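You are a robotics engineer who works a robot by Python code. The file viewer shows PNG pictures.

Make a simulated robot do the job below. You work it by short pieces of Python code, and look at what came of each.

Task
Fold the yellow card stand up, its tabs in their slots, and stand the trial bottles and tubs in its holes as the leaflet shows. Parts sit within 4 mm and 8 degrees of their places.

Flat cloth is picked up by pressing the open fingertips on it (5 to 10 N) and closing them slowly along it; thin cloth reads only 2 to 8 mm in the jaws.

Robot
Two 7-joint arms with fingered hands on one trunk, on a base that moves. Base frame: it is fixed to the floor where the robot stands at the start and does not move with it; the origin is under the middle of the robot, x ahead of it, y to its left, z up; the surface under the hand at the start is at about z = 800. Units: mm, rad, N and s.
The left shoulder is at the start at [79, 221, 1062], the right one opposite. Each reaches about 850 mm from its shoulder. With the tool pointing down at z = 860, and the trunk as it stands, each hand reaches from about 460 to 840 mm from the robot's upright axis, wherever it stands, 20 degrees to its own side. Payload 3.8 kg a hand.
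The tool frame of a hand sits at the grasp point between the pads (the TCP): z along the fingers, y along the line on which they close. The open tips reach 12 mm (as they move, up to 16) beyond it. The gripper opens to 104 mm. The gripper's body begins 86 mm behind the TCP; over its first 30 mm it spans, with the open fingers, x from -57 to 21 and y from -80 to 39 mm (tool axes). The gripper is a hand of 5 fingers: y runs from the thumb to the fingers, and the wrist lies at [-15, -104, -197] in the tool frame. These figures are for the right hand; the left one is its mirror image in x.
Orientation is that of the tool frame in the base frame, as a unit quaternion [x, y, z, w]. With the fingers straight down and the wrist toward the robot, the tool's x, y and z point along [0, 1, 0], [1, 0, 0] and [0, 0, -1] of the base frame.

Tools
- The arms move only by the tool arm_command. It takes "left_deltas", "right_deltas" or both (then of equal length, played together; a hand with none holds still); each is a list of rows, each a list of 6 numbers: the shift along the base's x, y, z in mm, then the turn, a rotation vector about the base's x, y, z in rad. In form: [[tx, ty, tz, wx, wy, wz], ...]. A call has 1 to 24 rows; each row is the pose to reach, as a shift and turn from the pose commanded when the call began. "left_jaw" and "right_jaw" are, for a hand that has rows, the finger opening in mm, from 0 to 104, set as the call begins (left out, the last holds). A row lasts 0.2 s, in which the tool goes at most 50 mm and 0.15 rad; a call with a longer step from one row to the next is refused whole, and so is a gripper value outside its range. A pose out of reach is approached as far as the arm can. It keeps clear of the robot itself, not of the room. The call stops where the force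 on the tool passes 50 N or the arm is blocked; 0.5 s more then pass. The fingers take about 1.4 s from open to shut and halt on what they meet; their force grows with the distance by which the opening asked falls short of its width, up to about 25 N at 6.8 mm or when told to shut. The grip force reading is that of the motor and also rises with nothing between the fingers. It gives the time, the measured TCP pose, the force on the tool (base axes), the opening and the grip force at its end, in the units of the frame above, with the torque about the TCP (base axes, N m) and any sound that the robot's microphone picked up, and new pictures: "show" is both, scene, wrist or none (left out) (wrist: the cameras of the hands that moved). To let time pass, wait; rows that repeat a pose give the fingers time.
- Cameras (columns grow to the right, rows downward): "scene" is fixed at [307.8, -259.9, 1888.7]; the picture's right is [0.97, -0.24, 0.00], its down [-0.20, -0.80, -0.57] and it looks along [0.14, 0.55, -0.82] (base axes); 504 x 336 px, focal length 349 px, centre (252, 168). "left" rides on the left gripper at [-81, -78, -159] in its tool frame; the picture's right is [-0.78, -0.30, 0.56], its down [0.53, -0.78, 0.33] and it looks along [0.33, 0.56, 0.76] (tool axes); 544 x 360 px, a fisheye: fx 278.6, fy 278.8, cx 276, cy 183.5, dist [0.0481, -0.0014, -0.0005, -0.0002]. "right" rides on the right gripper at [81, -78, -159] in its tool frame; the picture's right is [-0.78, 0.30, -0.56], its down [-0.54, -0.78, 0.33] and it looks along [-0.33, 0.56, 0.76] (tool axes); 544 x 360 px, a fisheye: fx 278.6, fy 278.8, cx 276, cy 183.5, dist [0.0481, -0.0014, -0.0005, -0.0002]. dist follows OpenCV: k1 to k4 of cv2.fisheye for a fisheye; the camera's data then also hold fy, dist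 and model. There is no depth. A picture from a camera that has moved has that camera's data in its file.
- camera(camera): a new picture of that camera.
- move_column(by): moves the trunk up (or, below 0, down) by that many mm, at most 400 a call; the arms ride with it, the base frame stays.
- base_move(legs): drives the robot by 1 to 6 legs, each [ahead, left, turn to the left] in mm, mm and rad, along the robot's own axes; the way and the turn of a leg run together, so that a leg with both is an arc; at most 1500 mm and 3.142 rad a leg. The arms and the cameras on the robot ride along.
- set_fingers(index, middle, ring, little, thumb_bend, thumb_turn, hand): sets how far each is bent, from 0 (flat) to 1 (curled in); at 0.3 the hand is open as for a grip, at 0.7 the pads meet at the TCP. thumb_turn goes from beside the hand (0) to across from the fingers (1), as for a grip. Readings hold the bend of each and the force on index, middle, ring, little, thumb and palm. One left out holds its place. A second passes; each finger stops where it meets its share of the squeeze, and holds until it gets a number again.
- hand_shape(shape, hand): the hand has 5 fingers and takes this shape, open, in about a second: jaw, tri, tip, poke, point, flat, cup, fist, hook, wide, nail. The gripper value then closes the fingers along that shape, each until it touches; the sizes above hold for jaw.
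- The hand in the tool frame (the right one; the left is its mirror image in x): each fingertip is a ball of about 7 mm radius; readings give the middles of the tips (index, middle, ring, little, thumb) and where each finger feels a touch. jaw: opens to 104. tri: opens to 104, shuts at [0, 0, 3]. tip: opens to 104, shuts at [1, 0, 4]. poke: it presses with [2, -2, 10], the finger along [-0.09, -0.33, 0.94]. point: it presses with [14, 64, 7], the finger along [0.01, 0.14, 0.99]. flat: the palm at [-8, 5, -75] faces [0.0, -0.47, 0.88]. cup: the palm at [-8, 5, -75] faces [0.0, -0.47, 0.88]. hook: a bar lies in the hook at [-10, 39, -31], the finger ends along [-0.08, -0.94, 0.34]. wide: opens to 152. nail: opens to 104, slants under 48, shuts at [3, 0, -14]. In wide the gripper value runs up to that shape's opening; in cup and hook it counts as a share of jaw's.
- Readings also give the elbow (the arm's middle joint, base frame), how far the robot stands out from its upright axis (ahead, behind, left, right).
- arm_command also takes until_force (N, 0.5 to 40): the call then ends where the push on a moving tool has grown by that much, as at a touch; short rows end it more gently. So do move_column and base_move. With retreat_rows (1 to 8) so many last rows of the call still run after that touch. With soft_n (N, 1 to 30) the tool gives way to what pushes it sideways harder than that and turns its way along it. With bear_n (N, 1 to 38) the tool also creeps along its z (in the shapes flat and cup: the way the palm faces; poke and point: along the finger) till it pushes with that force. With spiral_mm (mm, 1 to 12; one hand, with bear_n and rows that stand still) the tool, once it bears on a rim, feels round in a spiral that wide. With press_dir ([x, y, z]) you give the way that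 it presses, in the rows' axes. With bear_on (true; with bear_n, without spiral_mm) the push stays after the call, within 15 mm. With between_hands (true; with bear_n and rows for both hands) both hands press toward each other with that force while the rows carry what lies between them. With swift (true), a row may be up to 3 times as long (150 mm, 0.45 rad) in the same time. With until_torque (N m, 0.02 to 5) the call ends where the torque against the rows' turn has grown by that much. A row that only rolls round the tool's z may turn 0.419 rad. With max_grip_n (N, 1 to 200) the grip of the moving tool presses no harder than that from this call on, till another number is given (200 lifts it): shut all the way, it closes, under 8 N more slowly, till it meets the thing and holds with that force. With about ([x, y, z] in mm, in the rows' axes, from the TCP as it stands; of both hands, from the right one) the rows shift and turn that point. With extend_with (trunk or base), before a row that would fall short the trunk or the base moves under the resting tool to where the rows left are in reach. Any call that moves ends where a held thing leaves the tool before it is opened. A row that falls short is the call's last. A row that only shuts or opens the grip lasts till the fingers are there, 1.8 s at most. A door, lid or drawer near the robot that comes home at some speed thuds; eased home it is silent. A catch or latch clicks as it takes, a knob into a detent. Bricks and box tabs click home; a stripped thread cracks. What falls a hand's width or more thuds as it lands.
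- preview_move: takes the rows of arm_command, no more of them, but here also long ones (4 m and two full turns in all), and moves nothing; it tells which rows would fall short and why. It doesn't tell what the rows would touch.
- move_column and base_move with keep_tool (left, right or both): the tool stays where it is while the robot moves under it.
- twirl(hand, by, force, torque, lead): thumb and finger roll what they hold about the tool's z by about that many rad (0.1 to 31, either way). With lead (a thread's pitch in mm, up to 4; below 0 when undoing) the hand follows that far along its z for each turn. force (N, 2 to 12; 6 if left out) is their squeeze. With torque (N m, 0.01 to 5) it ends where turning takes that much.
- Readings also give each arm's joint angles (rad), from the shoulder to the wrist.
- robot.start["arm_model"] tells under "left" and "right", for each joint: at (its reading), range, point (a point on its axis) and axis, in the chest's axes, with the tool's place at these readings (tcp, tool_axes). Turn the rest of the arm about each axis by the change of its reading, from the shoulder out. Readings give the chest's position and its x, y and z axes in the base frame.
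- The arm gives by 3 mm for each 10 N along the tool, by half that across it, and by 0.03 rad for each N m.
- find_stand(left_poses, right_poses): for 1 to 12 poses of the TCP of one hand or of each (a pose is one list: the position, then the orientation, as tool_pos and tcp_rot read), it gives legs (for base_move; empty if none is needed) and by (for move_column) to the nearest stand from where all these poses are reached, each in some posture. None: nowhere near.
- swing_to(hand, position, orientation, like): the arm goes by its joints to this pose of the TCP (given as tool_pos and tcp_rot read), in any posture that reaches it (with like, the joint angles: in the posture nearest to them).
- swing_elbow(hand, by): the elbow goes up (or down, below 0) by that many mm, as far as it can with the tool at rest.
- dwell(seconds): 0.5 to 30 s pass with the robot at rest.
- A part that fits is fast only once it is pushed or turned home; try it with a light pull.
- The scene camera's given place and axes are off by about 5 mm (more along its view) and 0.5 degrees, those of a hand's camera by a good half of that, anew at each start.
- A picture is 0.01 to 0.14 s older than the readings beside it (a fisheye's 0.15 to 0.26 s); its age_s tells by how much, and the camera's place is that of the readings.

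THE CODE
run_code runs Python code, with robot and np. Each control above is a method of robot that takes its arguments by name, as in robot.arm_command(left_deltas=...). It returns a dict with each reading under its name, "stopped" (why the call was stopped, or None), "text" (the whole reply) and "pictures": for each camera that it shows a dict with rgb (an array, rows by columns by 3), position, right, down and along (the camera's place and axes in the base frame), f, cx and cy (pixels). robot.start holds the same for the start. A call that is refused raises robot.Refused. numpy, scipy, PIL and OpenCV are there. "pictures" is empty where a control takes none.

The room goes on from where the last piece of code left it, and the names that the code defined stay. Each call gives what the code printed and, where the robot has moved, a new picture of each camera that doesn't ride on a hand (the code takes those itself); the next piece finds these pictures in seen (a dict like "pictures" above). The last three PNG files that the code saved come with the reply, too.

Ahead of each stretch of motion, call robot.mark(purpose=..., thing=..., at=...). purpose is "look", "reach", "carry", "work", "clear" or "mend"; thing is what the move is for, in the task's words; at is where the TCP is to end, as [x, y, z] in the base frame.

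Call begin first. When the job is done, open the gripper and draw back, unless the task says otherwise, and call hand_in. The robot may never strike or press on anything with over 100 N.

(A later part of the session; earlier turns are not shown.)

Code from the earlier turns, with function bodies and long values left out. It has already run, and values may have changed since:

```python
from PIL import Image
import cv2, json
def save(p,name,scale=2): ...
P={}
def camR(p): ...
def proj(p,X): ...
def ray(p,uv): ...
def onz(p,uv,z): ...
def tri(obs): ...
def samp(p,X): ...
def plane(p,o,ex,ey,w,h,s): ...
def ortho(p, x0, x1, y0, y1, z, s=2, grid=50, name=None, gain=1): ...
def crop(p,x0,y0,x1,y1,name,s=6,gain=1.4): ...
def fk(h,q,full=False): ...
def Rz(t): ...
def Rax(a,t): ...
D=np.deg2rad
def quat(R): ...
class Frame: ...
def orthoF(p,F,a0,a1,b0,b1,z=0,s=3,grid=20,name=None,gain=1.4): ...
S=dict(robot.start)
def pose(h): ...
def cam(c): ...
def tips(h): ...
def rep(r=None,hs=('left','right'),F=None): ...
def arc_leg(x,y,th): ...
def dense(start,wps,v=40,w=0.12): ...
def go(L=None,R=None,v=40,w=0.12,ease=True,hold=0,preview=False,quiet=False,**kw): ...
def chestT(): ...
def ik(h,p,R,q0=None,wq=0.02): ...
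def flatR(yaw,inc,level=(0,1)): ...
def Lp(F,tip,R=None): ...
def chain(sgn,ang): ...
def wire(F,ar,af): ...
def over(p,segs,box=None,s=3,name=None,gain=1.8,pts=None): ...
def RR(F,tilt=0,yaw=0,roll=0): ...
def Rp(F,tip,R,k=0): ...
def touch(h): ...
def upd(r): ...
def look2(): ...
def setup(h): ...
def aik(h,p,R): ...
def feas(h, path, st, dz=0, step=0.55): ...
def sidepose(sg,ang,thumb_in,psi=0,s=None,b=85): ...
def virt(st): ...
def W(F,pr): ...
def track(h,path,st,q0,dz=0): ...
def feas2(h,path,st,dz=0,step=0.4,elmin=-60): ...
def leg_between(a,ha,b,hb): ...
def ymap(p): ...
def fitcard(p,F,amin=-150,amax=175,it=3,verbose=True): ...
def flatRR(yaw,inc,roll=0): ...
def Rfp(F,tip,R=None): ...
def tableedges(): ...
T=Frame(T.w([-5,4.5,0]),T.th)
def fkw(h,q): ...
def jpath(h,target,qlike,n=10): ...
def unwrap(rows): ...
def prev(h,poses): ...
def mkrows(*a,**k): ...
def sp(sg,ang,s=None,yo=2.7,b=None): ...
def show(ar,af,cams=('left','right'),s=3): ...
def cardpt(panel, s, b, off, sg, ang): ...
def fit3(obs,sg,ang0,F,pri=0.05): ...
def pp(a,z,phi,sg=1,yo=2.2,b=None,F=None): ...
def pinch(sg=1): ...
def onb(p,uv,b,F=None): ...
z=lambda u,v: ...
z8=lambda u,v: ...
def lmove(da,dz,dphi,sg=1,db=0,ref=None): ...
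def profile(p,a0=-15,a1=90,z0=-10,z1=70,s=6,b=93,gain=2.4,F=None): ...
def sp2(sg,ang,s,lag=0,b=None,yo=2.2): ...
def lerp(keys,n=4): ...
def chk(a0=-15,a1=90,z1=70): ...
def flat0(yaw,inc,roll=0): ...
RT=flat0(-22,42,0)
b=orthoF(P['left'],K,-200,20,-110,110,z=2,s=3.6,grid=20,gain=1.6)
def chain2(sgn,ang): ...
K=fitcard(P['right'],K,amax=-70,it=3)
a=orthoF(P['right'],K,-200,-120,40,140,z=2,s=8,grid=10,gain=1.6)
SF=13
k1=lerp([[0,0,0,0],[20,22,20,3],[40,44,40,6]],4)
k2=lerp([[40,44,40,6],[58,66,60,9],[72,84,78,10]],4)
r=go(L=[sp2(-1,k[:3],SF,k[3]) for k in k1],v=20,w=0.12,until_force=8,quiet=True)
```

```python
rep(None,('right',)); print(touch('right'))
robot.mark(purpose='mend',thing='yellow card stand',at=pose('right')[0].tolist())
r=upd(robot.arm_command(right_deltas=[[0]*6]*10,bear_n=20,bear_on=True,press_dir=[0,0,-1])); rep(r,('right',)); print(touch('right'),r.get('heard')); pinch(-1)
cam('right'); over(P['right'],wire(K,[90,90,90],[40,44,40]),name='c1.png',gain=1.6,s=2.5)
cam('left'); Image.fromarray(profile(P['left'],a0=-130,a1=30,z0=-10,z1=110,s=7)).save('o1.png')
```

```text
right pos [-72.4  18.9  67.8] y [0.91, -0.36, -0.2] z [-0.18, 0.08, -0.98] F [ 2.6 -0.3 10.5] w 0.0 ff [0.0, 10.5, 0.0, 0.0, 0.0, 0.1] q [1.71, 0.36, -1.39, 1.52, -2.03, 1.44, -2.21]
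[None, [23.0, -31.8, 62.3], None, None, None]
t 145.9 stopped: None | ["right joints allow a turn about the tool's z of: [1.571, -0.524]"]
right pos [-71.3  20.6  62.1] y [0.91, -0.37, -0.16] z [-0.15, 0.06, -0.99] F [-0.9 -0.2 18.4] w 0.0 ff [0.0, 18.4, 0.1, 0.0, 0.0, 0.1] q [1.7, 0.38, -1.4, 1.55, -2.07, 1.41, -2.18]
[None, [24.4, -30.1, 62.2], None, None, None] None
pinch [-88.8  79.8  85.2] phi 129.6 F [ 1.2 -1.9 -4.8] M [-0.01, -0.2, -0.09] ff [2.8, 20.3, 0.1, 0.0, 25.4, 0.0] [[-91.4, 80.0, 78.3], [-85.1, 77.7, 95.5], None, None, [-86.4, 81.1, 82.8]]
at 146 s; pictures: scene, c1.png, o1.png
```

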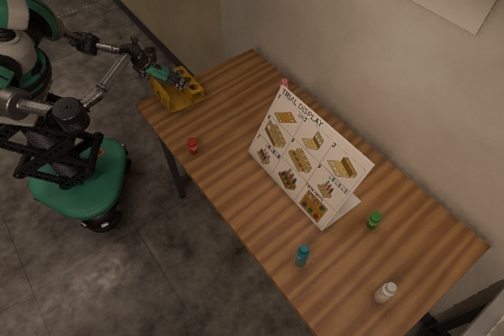

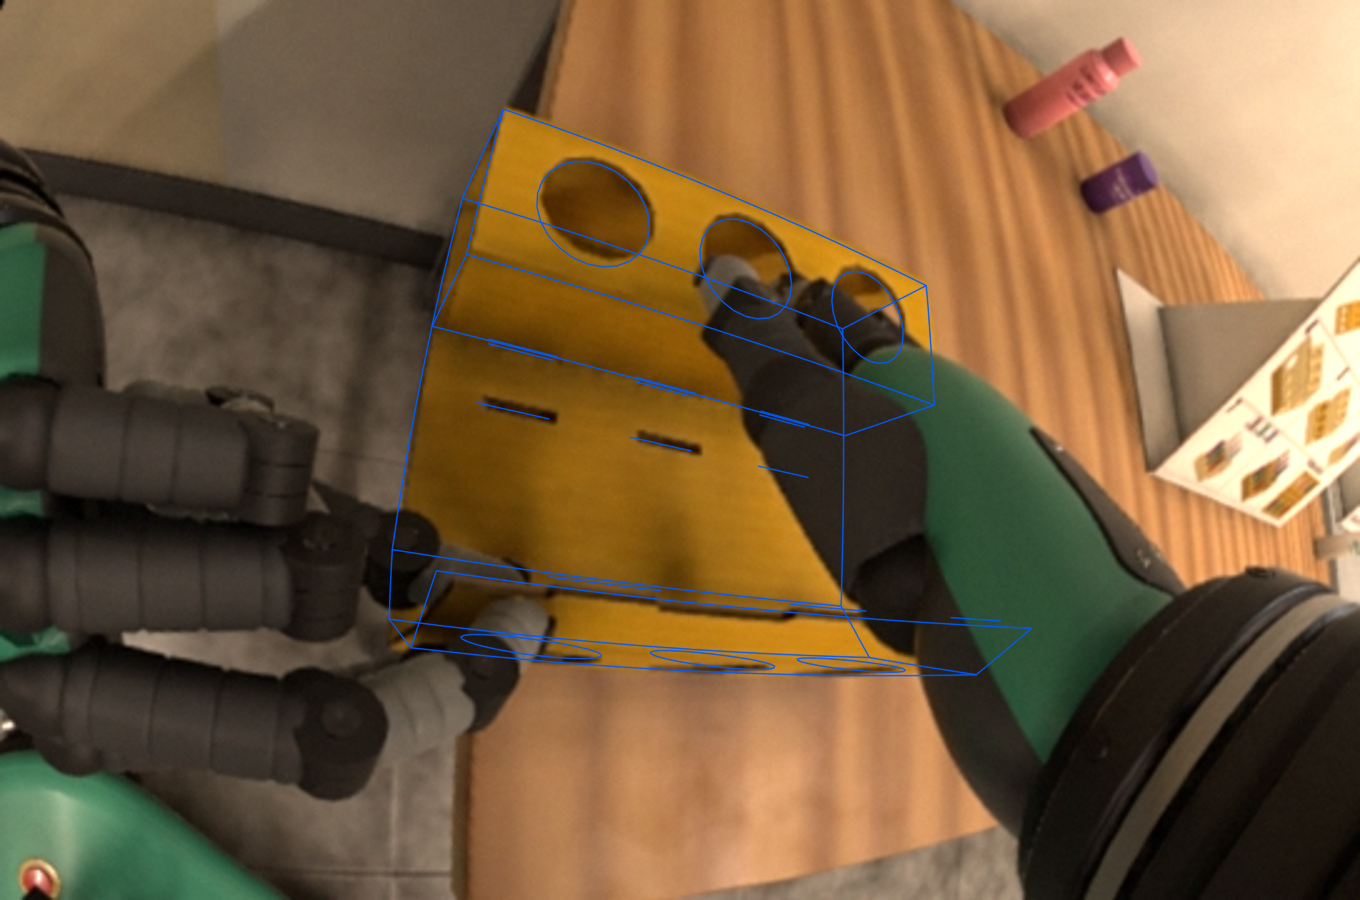

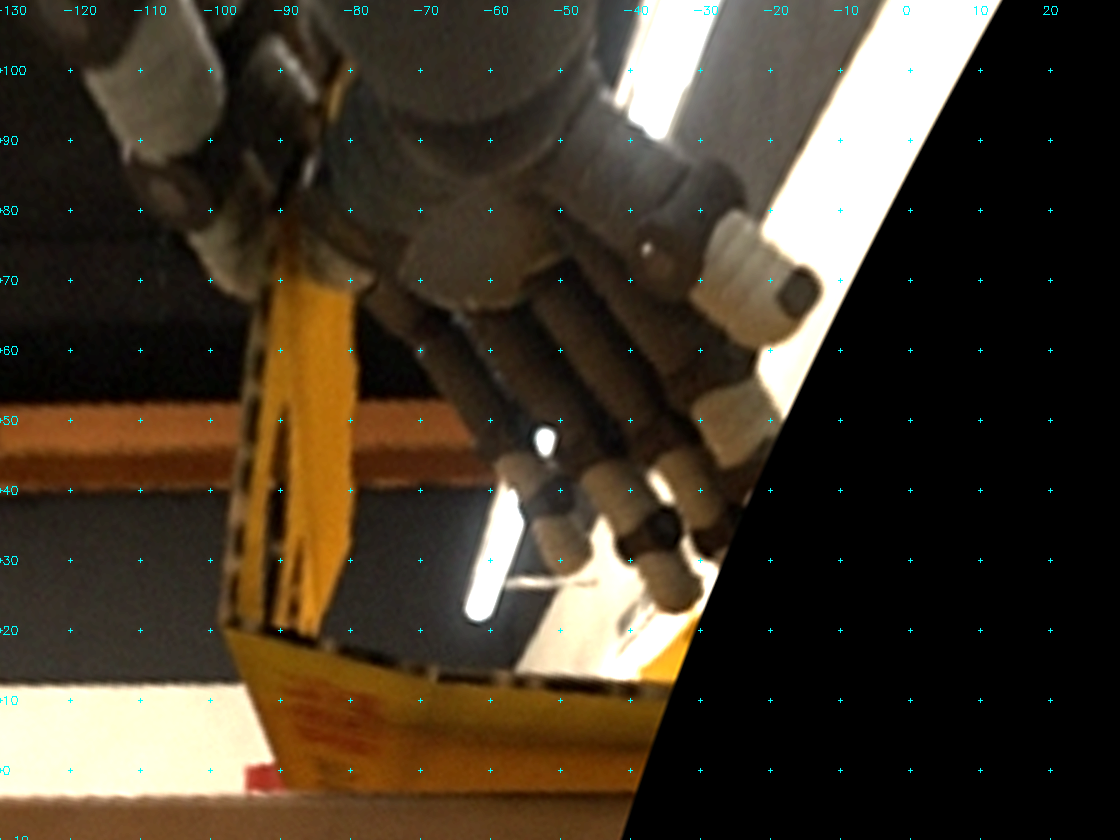

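```python
robot.mark(purpose='work',thing='yellow card stand',at=lmove(0,0,16,sg=-1)[0].tolist())
r=go(L=[lmove(0,0,16,sg=-1)],w=0.05,hold=2,quiet=True); pinch(-1); print(r['stopped'],r.get('heard')); rep(None,('right',))
cam('left'); Image.fromarray(profile(P['left'],a0=-130,a1=30,z0=-10,z1=110,s=7)).save('o1.png')
```

```text
pinch [-88.7  80.1  85.3] phi 145.8 F [ 1.3 -1.8 -5.5] M [-0.04, -0.21, -0.04] ff [2.1, 20.5, 0.1, 0.0, 26.3, 0.0] [[-92.5, 79.9, 80.2], [-81.5, 78.1, 93.5], None, None, [-87.1, 81.4, 82.0]]
None None
right pos [-71.2  19.6  64. ] y [0.92, -0.37, -0.16] z [-0.15, 0.06, -0.99] F [-1.   1.  19.4] w 0.0 ff [0.1, 19.8, 0.1, 0.1, 0.0, 0.0] q [1.7, 0.38, -1.4, 1.55, -2.07, 1.41, -2.18]
at 148 s; pictures: scene, o1.png
```

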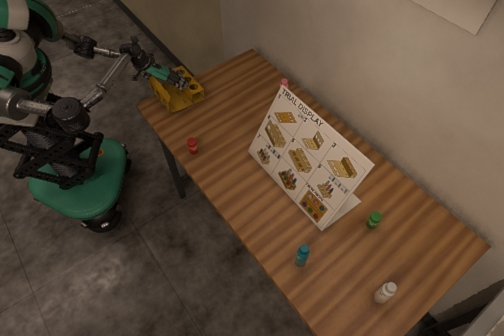

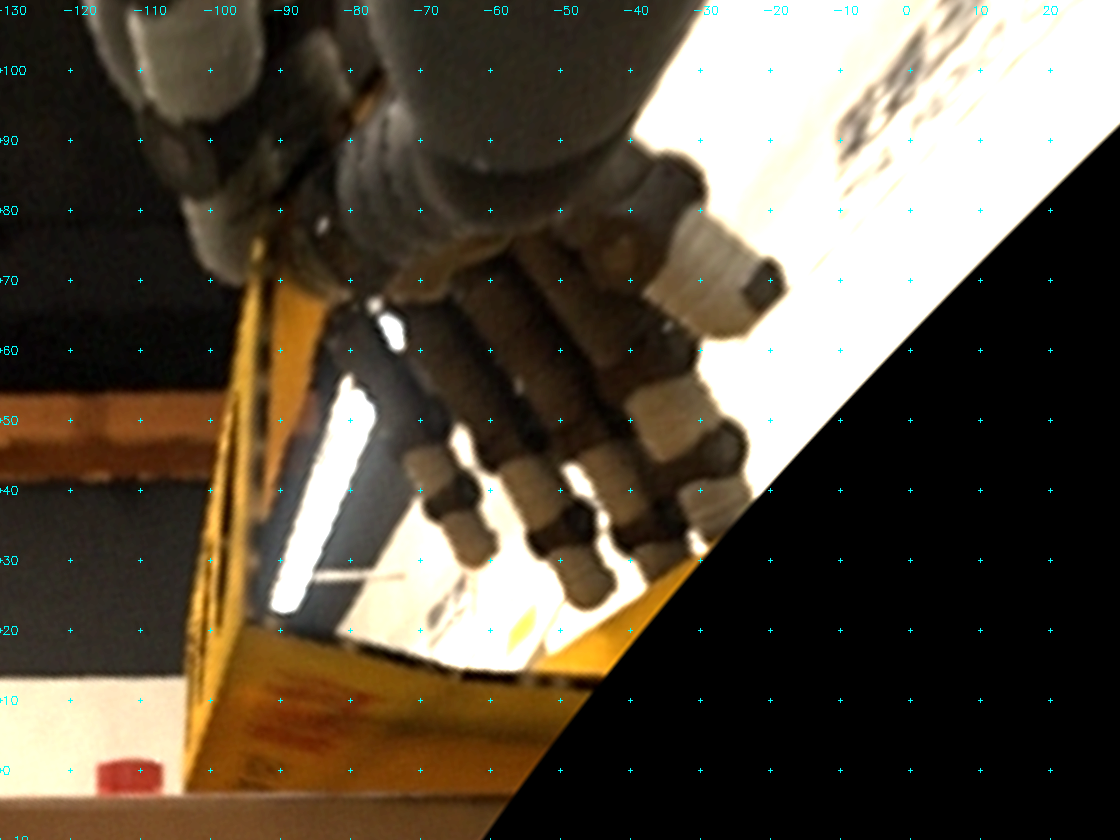

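```python
r=upd(robot.arm_command(right_deltas=[[0]*6]*12,bear_n=29,bear_on=True,press_dir=[0,0,-1])); rep(r,('right',)); print(touch('right'),r.get('heard')); pinch(-1)
cam('right'); over(P['right'],wire(K,[90,90,90],[40,44,40]),name='c1.png',gain=1.6,s=2.5)
cam('left'); Image.fromarray(profile(P['left'],a0=-130,a1=30,z0=-10,z1=110,s=7)).save('o1.png')
```

```text
t 150.5 stopped: None | ["right joints allow a turn about the tool's z of: [1.571, -0.524]"]
right pos [-69.6  21.3  57. ] y [0.92, -0.37, -0.12] z [-0.11, 0.05, -0.99] F [-3.7  1.7 29.2] w 0.0 ff [0.0, 28.2, 0.1, 0.0, 0.0, 0.0] q [1.69, 0.39, -1.42, 1.58, -2.11, 1.38, -2.15]
[None, [27.3, -29.8, 61.7], None, None, None] None
pinch [-90.6  79.   87.4] phi 145.6 F [ 1.5 -2.4 -4.4] M [0.0, -0.21, -0.04] ff [1.8, 20.3, 0.1, 0.0, 26.6, 0.0] [[-94.7, 79.0, 82.7], [-83.2, 78.4, 94.6], None, None, [-88.4, 79.1, 84.5]]
at 151 s; pictures: scene, c1.png, o1.png
```

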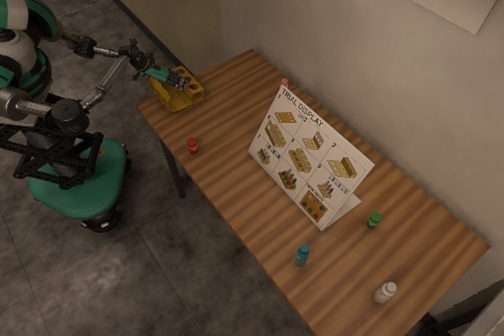

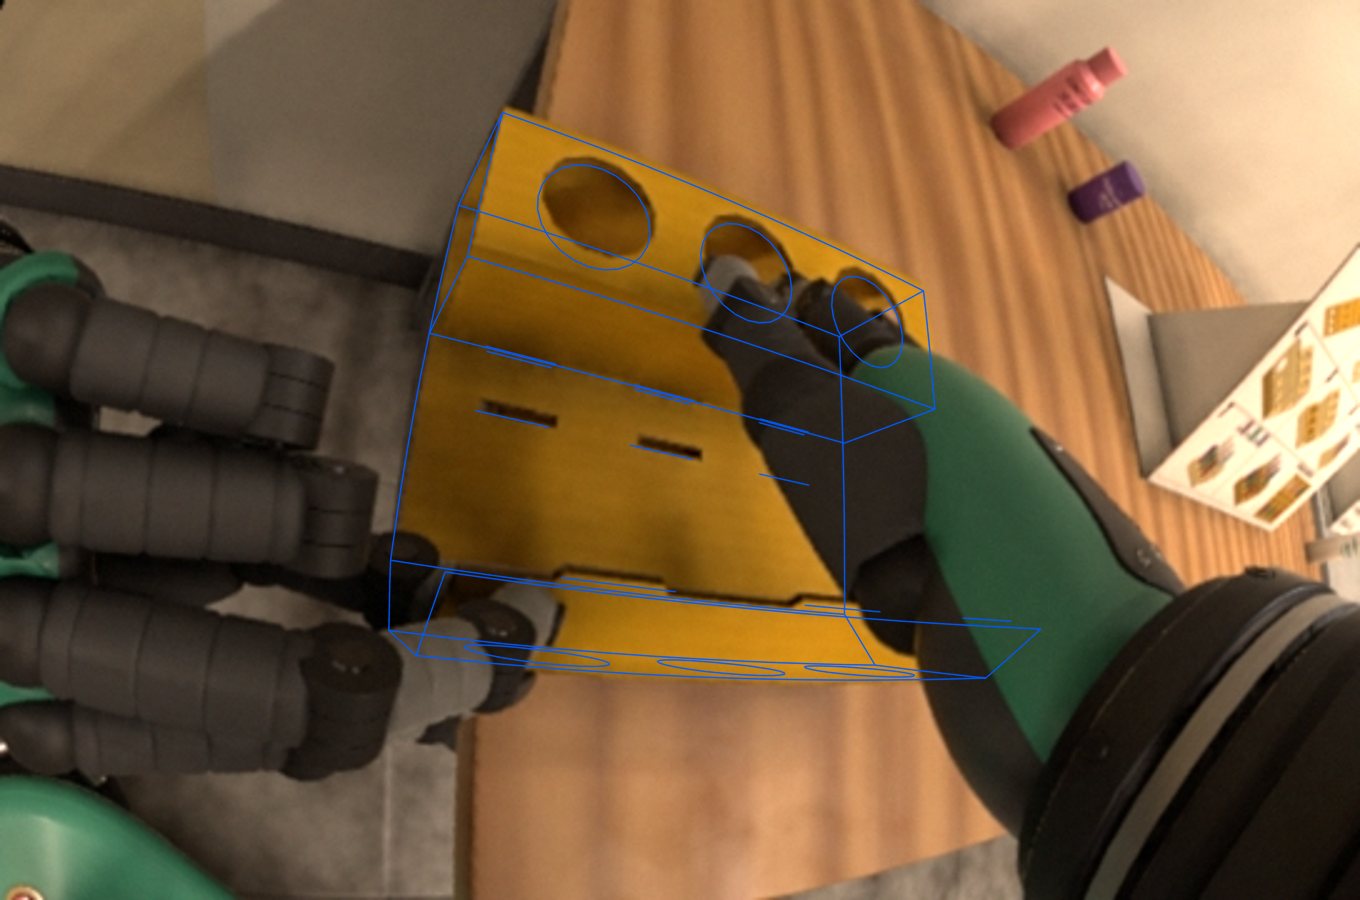

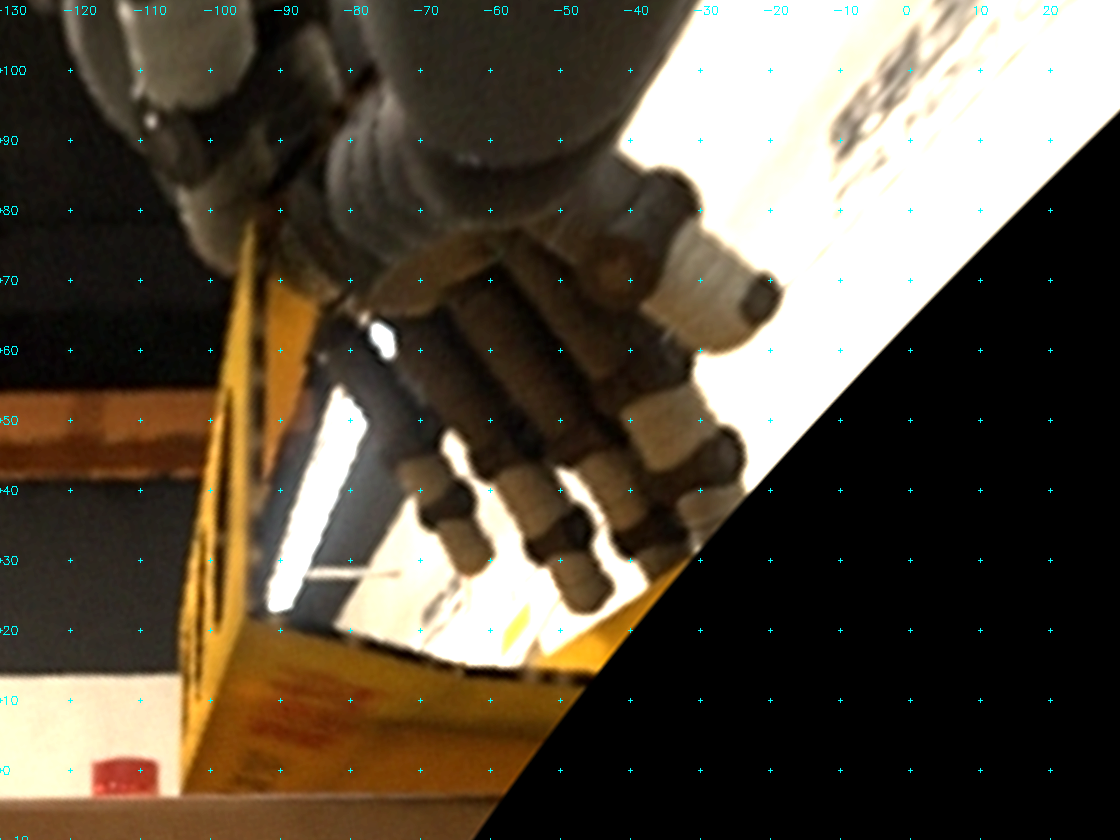

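```python
pl=cam('left'); pr=cam('right'); ps=cam('scene')
from PIL import Image
def big(p,s=2,g=1.6):
    return cv2.resize(np.clip(p['rgb']*float(g),0,255).astype(np.uint8),None,fx=s,fy=s,interpolation=cv2.INTER_CUBIC)
Image.fromarray(big(pl)).save('l.png'); Image.fromarray(big(pr)).save('r.png'); Image.fromarray(profile(pl,-130,90,-15,110,5)).save('prof.png')
rep(None); pinch(-1); print(touch('right')); print(S['right_moment'], S['left_moment'])
print([K.l(t).round(1).tolist() for t in tips('right')]); print([K.l(t).round(1).tolist() for t in tips('left')])
```

```text
left pos [-91.9  82.1  89.2] y [-0.56, 0.01, 0.83] z [-0.01, -1.0, 0.0] F [ 1.5 -2.4 -4.4] w 0.0 ff [1.8, 20.3, 0.1, 0.0, 26.6, 0.0] q [0.49, 0.53, -0.41, 1.58, -0.42, 1.09, 0.61]
right pos [-69.6  21.3  57. ] y [0.92, -0.37, -0.12] z [-0.11, 0.05, -0.99] F [-3.7  1.7 29.2] w 0.0 ff [0.0, 28.2, 0.1, 0.0, 0.0, 0.0] q [1.69, 0.39, -1.42, 1.58, -2.11, 1.38, -2.15]
pinch [-90.6  79.   87.4] phi 145.6 F [ 1.5 -2.4 -4.4] M [0.0, -0.21, -0.04] ff [1.8, 20.3, 0.1, 0.0, 26.6, 0.0] [[-94.7, 79.0, 82.7], [-83.2, 78.4, 94.6], None, None, [-88.4, 79.1, 84.5]]
[None, [27.3, -29.8, 61.7], None, None, None]
[-0.31, -3.13, -0.03] [0.08, -0.19, -0.04]
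[[25.8, -3.5, 70.1], [28.1, -30.1, 65.8], [10.7, -46.4, 68.8], [-15.9, -59.4, 83.1], [1.7, 35.3, 97.0]]
[[-98.8, 78.6, 85.5], [-87.5, 77.2, 98.0], [-68.9, 148.2, 99.8], [-58.0, 152.4, 104.9], [-85.0, 78.6, 81.2]]
at 151 s; pictures: l.png, r.png, prof.png
```

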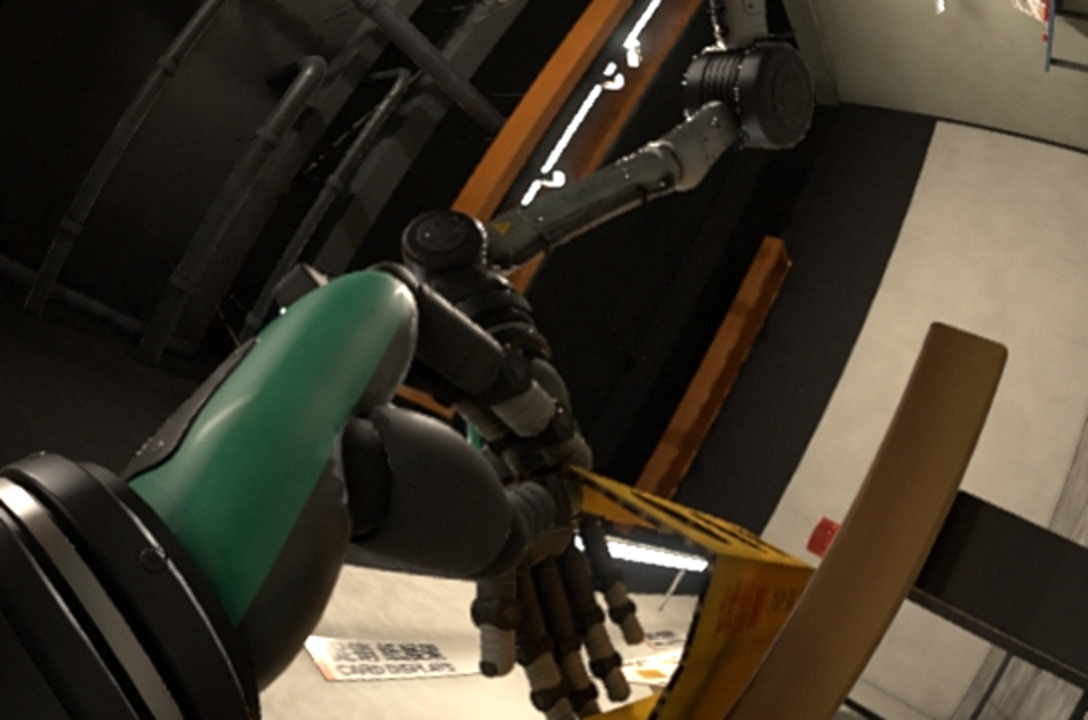

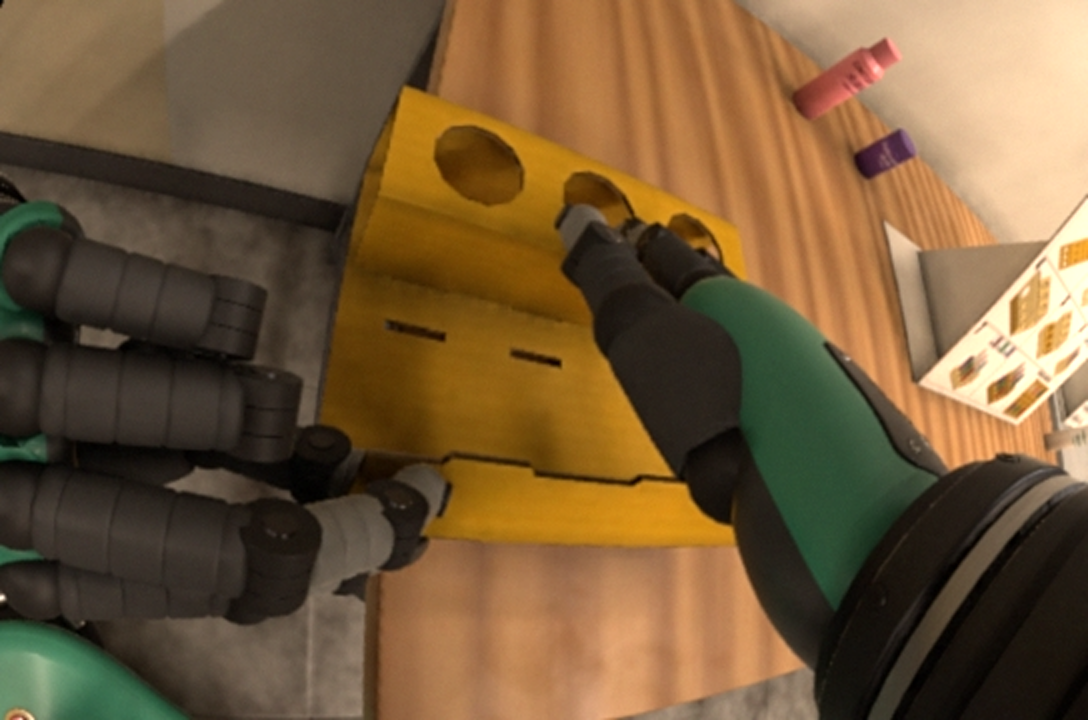

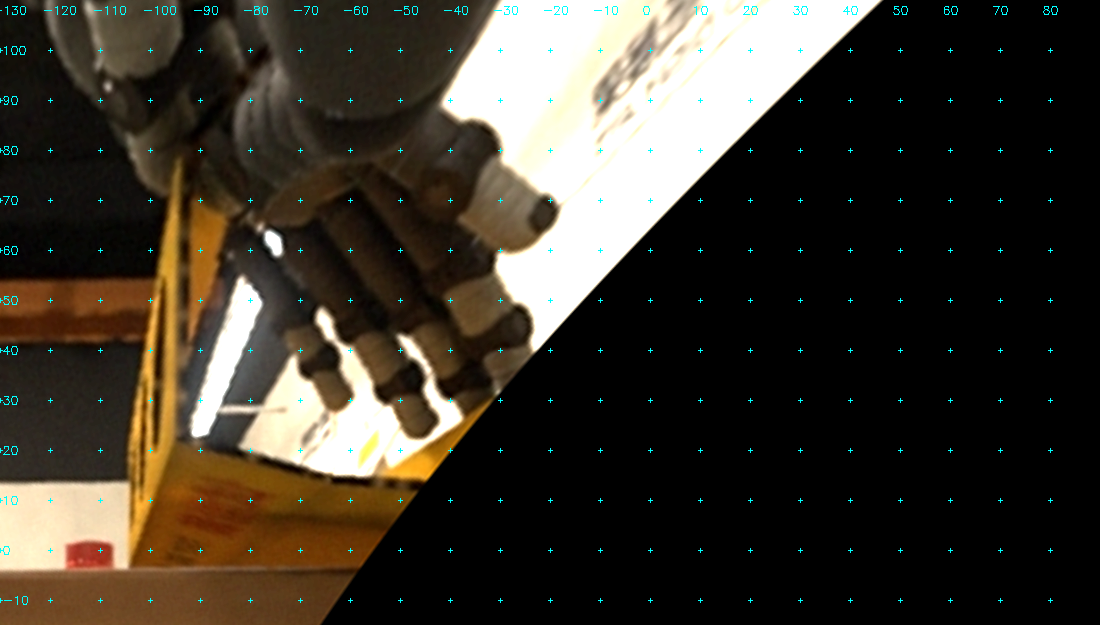

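```python
path=[pp(-78,82.5,157,sg=-1),pp(-63,75,170,sg=-1)]
robot.mark(purpose='work',thing='front wing of the card stand',at=path[-1][0].tolist())
r=go(L=path,v=25,w=0.12,hold=1,until_force=9)
pinch(-1); rep(None,hs=('right',)); print(touch('right'))
pl=cam('left'); pr=cam('right')
Image.fromarray(big(pl)).save('l.png'); Image.fromarray(big(pr)).save('r.png'); Image.fromarray(profile(pl,-130,90,-15,110,5)).save('prof.png')
```

```text
t 153.3 stopped: None | ["left joints allow a turn about the tool's z of: [3.84, -4.189]"]
left pos [-62.2  83.3  76. ] y [-0.17, -0.0, 0.98] z [0.0, -1.0, -0.0] F [-0.9  1.7 -5.5] w 0.0 ff [2.3, 19.7, 0.0, 0.0, 26.7, 0.0] q [0.44, 0.48, -0.39, 1.52, -0.24, 0.98, 0.8]
pinch [-61.8  80.3  73.8] phi 170.1 F [-0.9  1.7 -5.5] M [0.03, -0.19, -0.06] ff [2.3, 19.7, 0.0, 0.0, 26.7, 0.0] [[-67.2, 80.6, 70.5], [-52.8, 79.3, 78.1], None, None, [-61.4, 81.6, 70.0]]
right pos [-69.7  21.4  56.9] y [0.92, -0.37, -0.13] z [-0.12, 0.05, -0.99] F [-2.6  0.7 27.4] w 0.0 ff [0.0, 27.7, 0.1, 0.1, 0.0, 0.0] q [1.69, 0.39, -1.42, 1.58, -2.11, 1.38, -2.15]
[None, [25.0, -29.5, 57.9], None, None, None]
at 153 s; pictures: scene, l.png, r.png, prof.png
```

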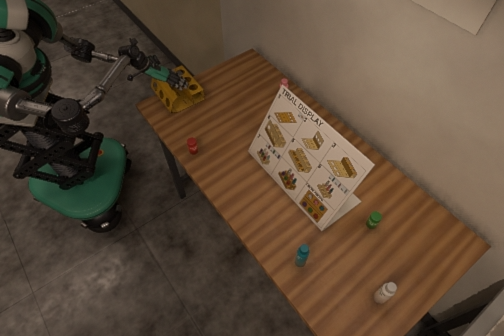

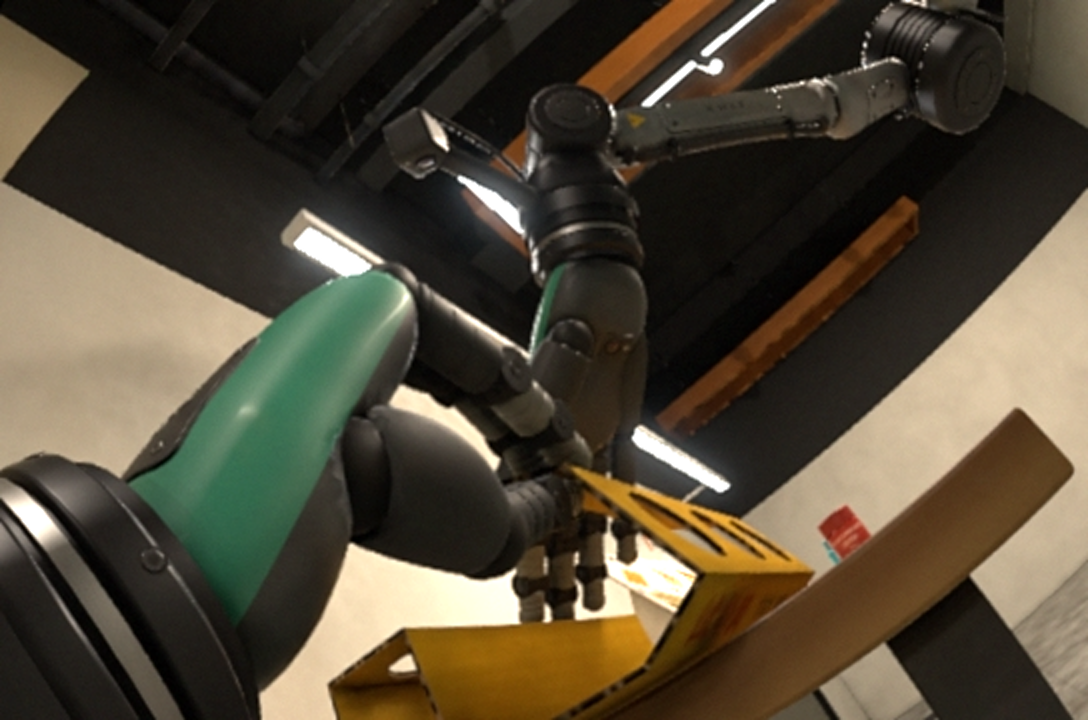

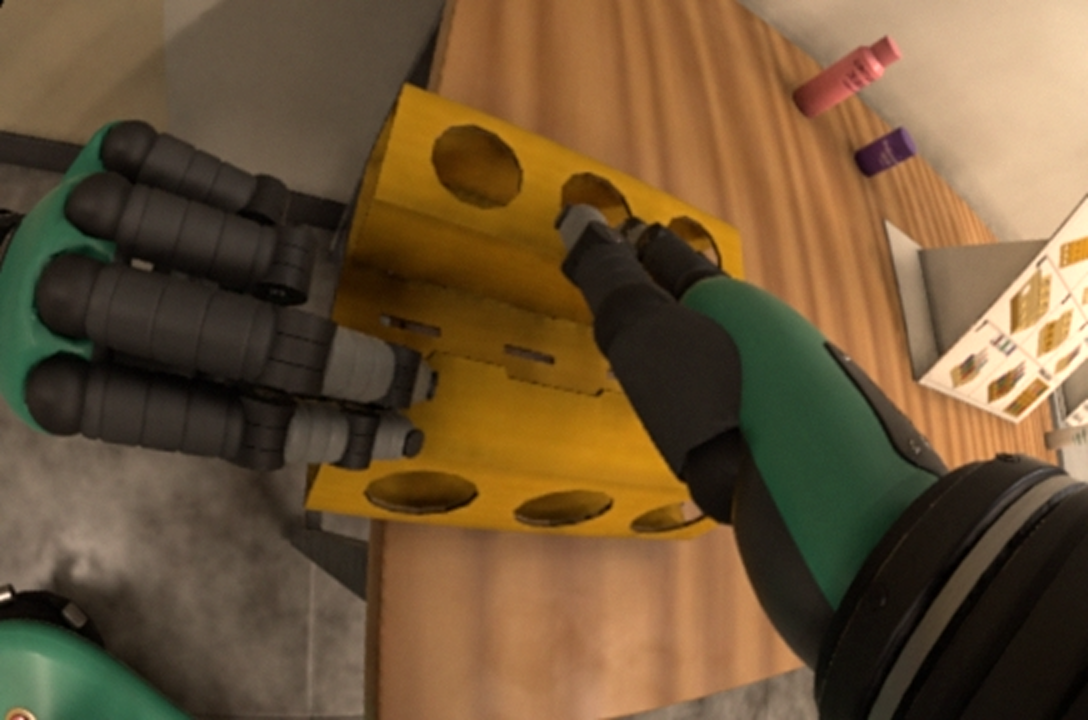

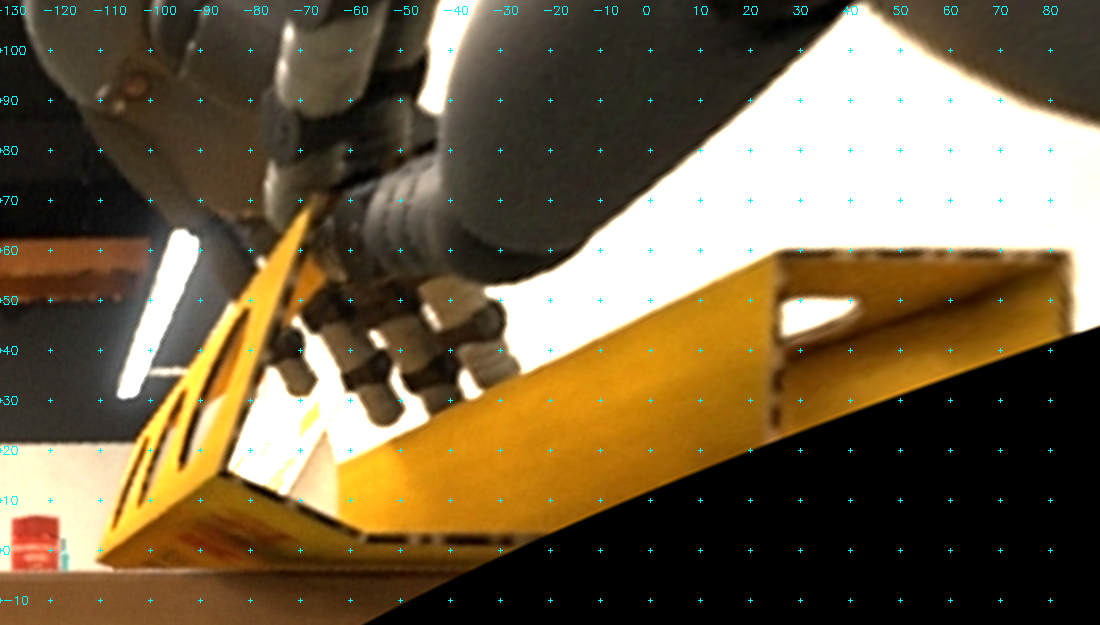

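```python
print(K.o,K.th)
a=orthoF(pr,K,-30,110,-120,130,57.5,s=4,name='o1.png')
b=orthoF(pr,K,-90,50,-120,130,2.5,s=4,name='o2.png')
```

```text
[277.6 930.  800. ] 0.3805211398868387
at 153 s; pictures: o1.png, o2.png
```

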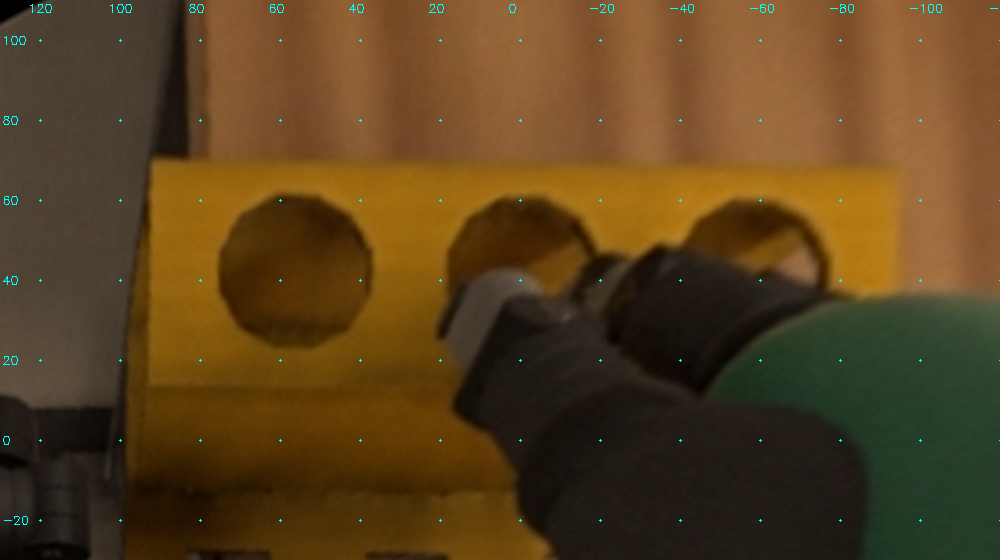

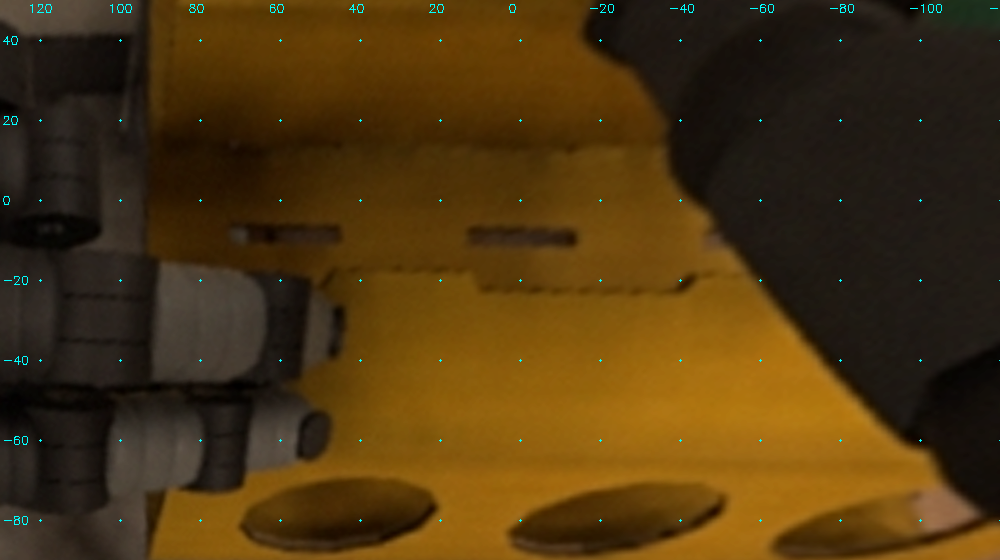

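```python
K=Frame(K.w([4,0,0]),K.th-D(0.3)); KL=K; C=K
path=[sp2(-1,(45,82,48),13,lag=19),sp2(-1,(60,81,62),13,lag=19)]
for p_,R_ in path: print(K.l(p_))
robot.mark(purpose='work',thing='front wing of the card stand',at=path[-1][0].tolist())
r=go(L=path,v=25,w=0.12,hold=1,until_force=9)
pinch(-1); rep(None,hs=('right',)); print(touch('right'))
pl=cam('left'); pr=cam('right')
Image.fromarray(big(pl)).save('l.png'); Image.fromarray(big(pr)).save('r.png'); Image.fromarray(profile(pl,-110,90,-15,90,5)).save('prof.png')
```

```text
[-41.2  83.   69.4]
[-25.4  83.   58.1]
t 156.1 stopped: None | ["left joints allow a turn about the tool's z of: [4.887, -3.491]"]
left pos [-23.7  85.6  58.8] y [0.67, -0.0, 0.74] z [-0.01, -1.0, 0.0] F [-2.8  4.1 -4.9] w 0.0 ff [2.7, 20.8, 0.1, 0.1, 28.5, 0.0] q [0.3, 0.43, -0.35, 1.67, 0.11, 0.49, 1.21]
pinch [-25.2  82.6  57.2] phi 222.2 F [-2.8  4.1 -4.9] M [-0.05, -0.24, -0.04] ff [2.7, 20.8, 0.1, 0.1, 28.5, 0.0] [[-30.8, 82.8, 60.2], [-16.0, 81.6, 52.0], None, None, [-26.2, 83.3, 54.6]]
right pos [-73.6  20.3  54. ] y [0.92, -0.36, -0.13] z [-0.12, 0.05, -0.99] F [-1.1 -0.1 28.4] w 0.0 ff [0.0, 27.5, 0.1, 0.0, 0.0, 0.1] q [1.69, 0.39, -1.42, 1.57, -2.11, 1.37, -2.16]
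[None, [24.7, -29.6, 57.4], None, None, None]
at 156 s; pictures: scene, l.png, r.png, prof.png
```

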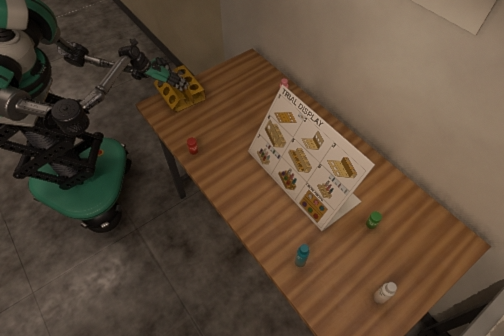

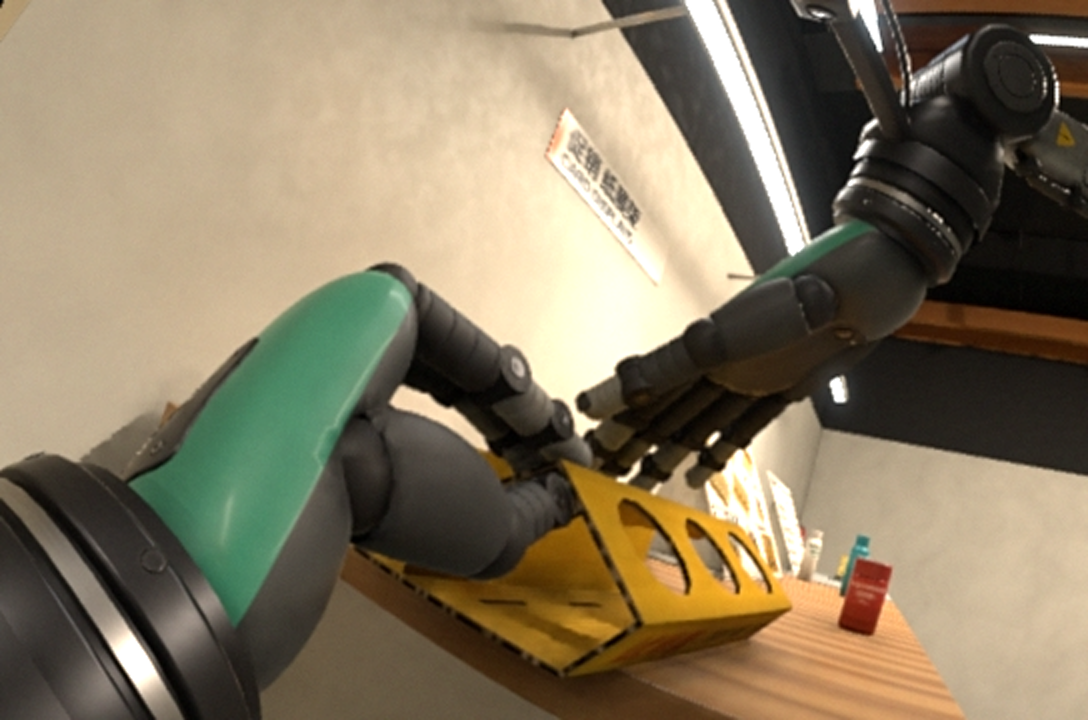

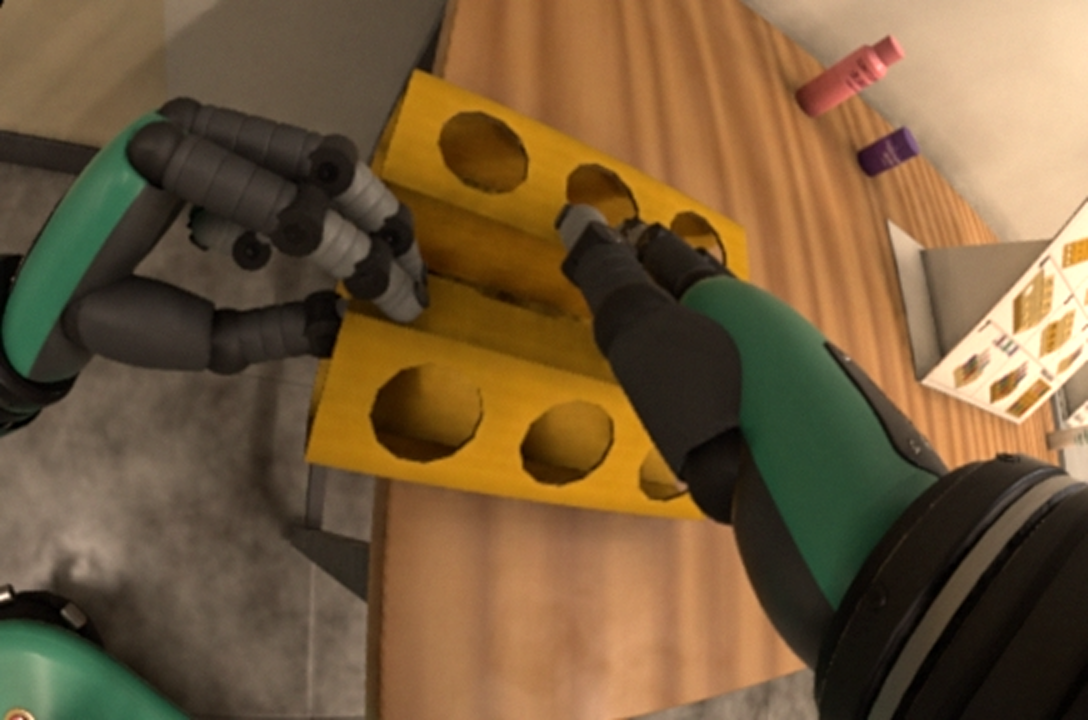

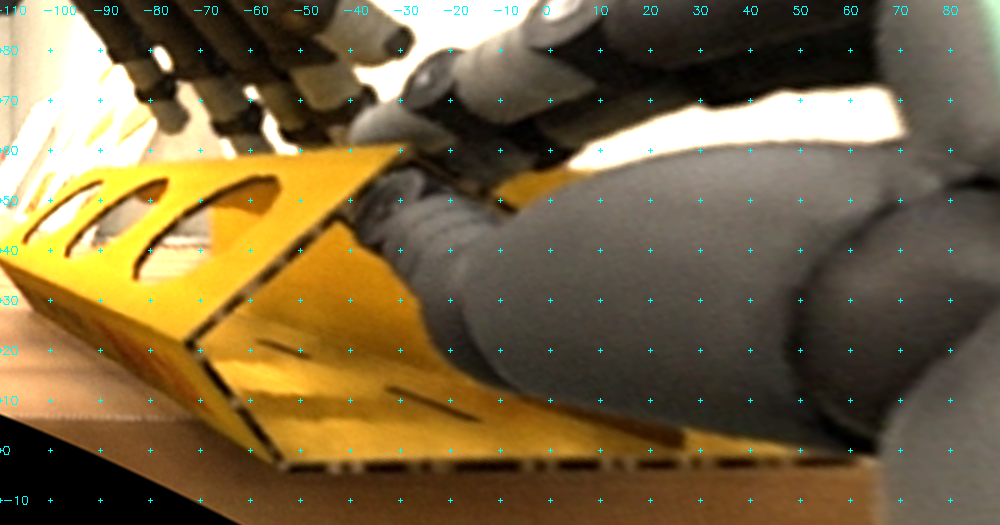

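```python
a=orthoF(pr,K,-100,100,-120,130,57.5,s=4,name='o1.png',gain=1.8)
b=crop(pl,180,210,400,350,name='c.png',s=5,gain=1.8)
```

```text
at 156 s; pictures: o1.png, c.png
```

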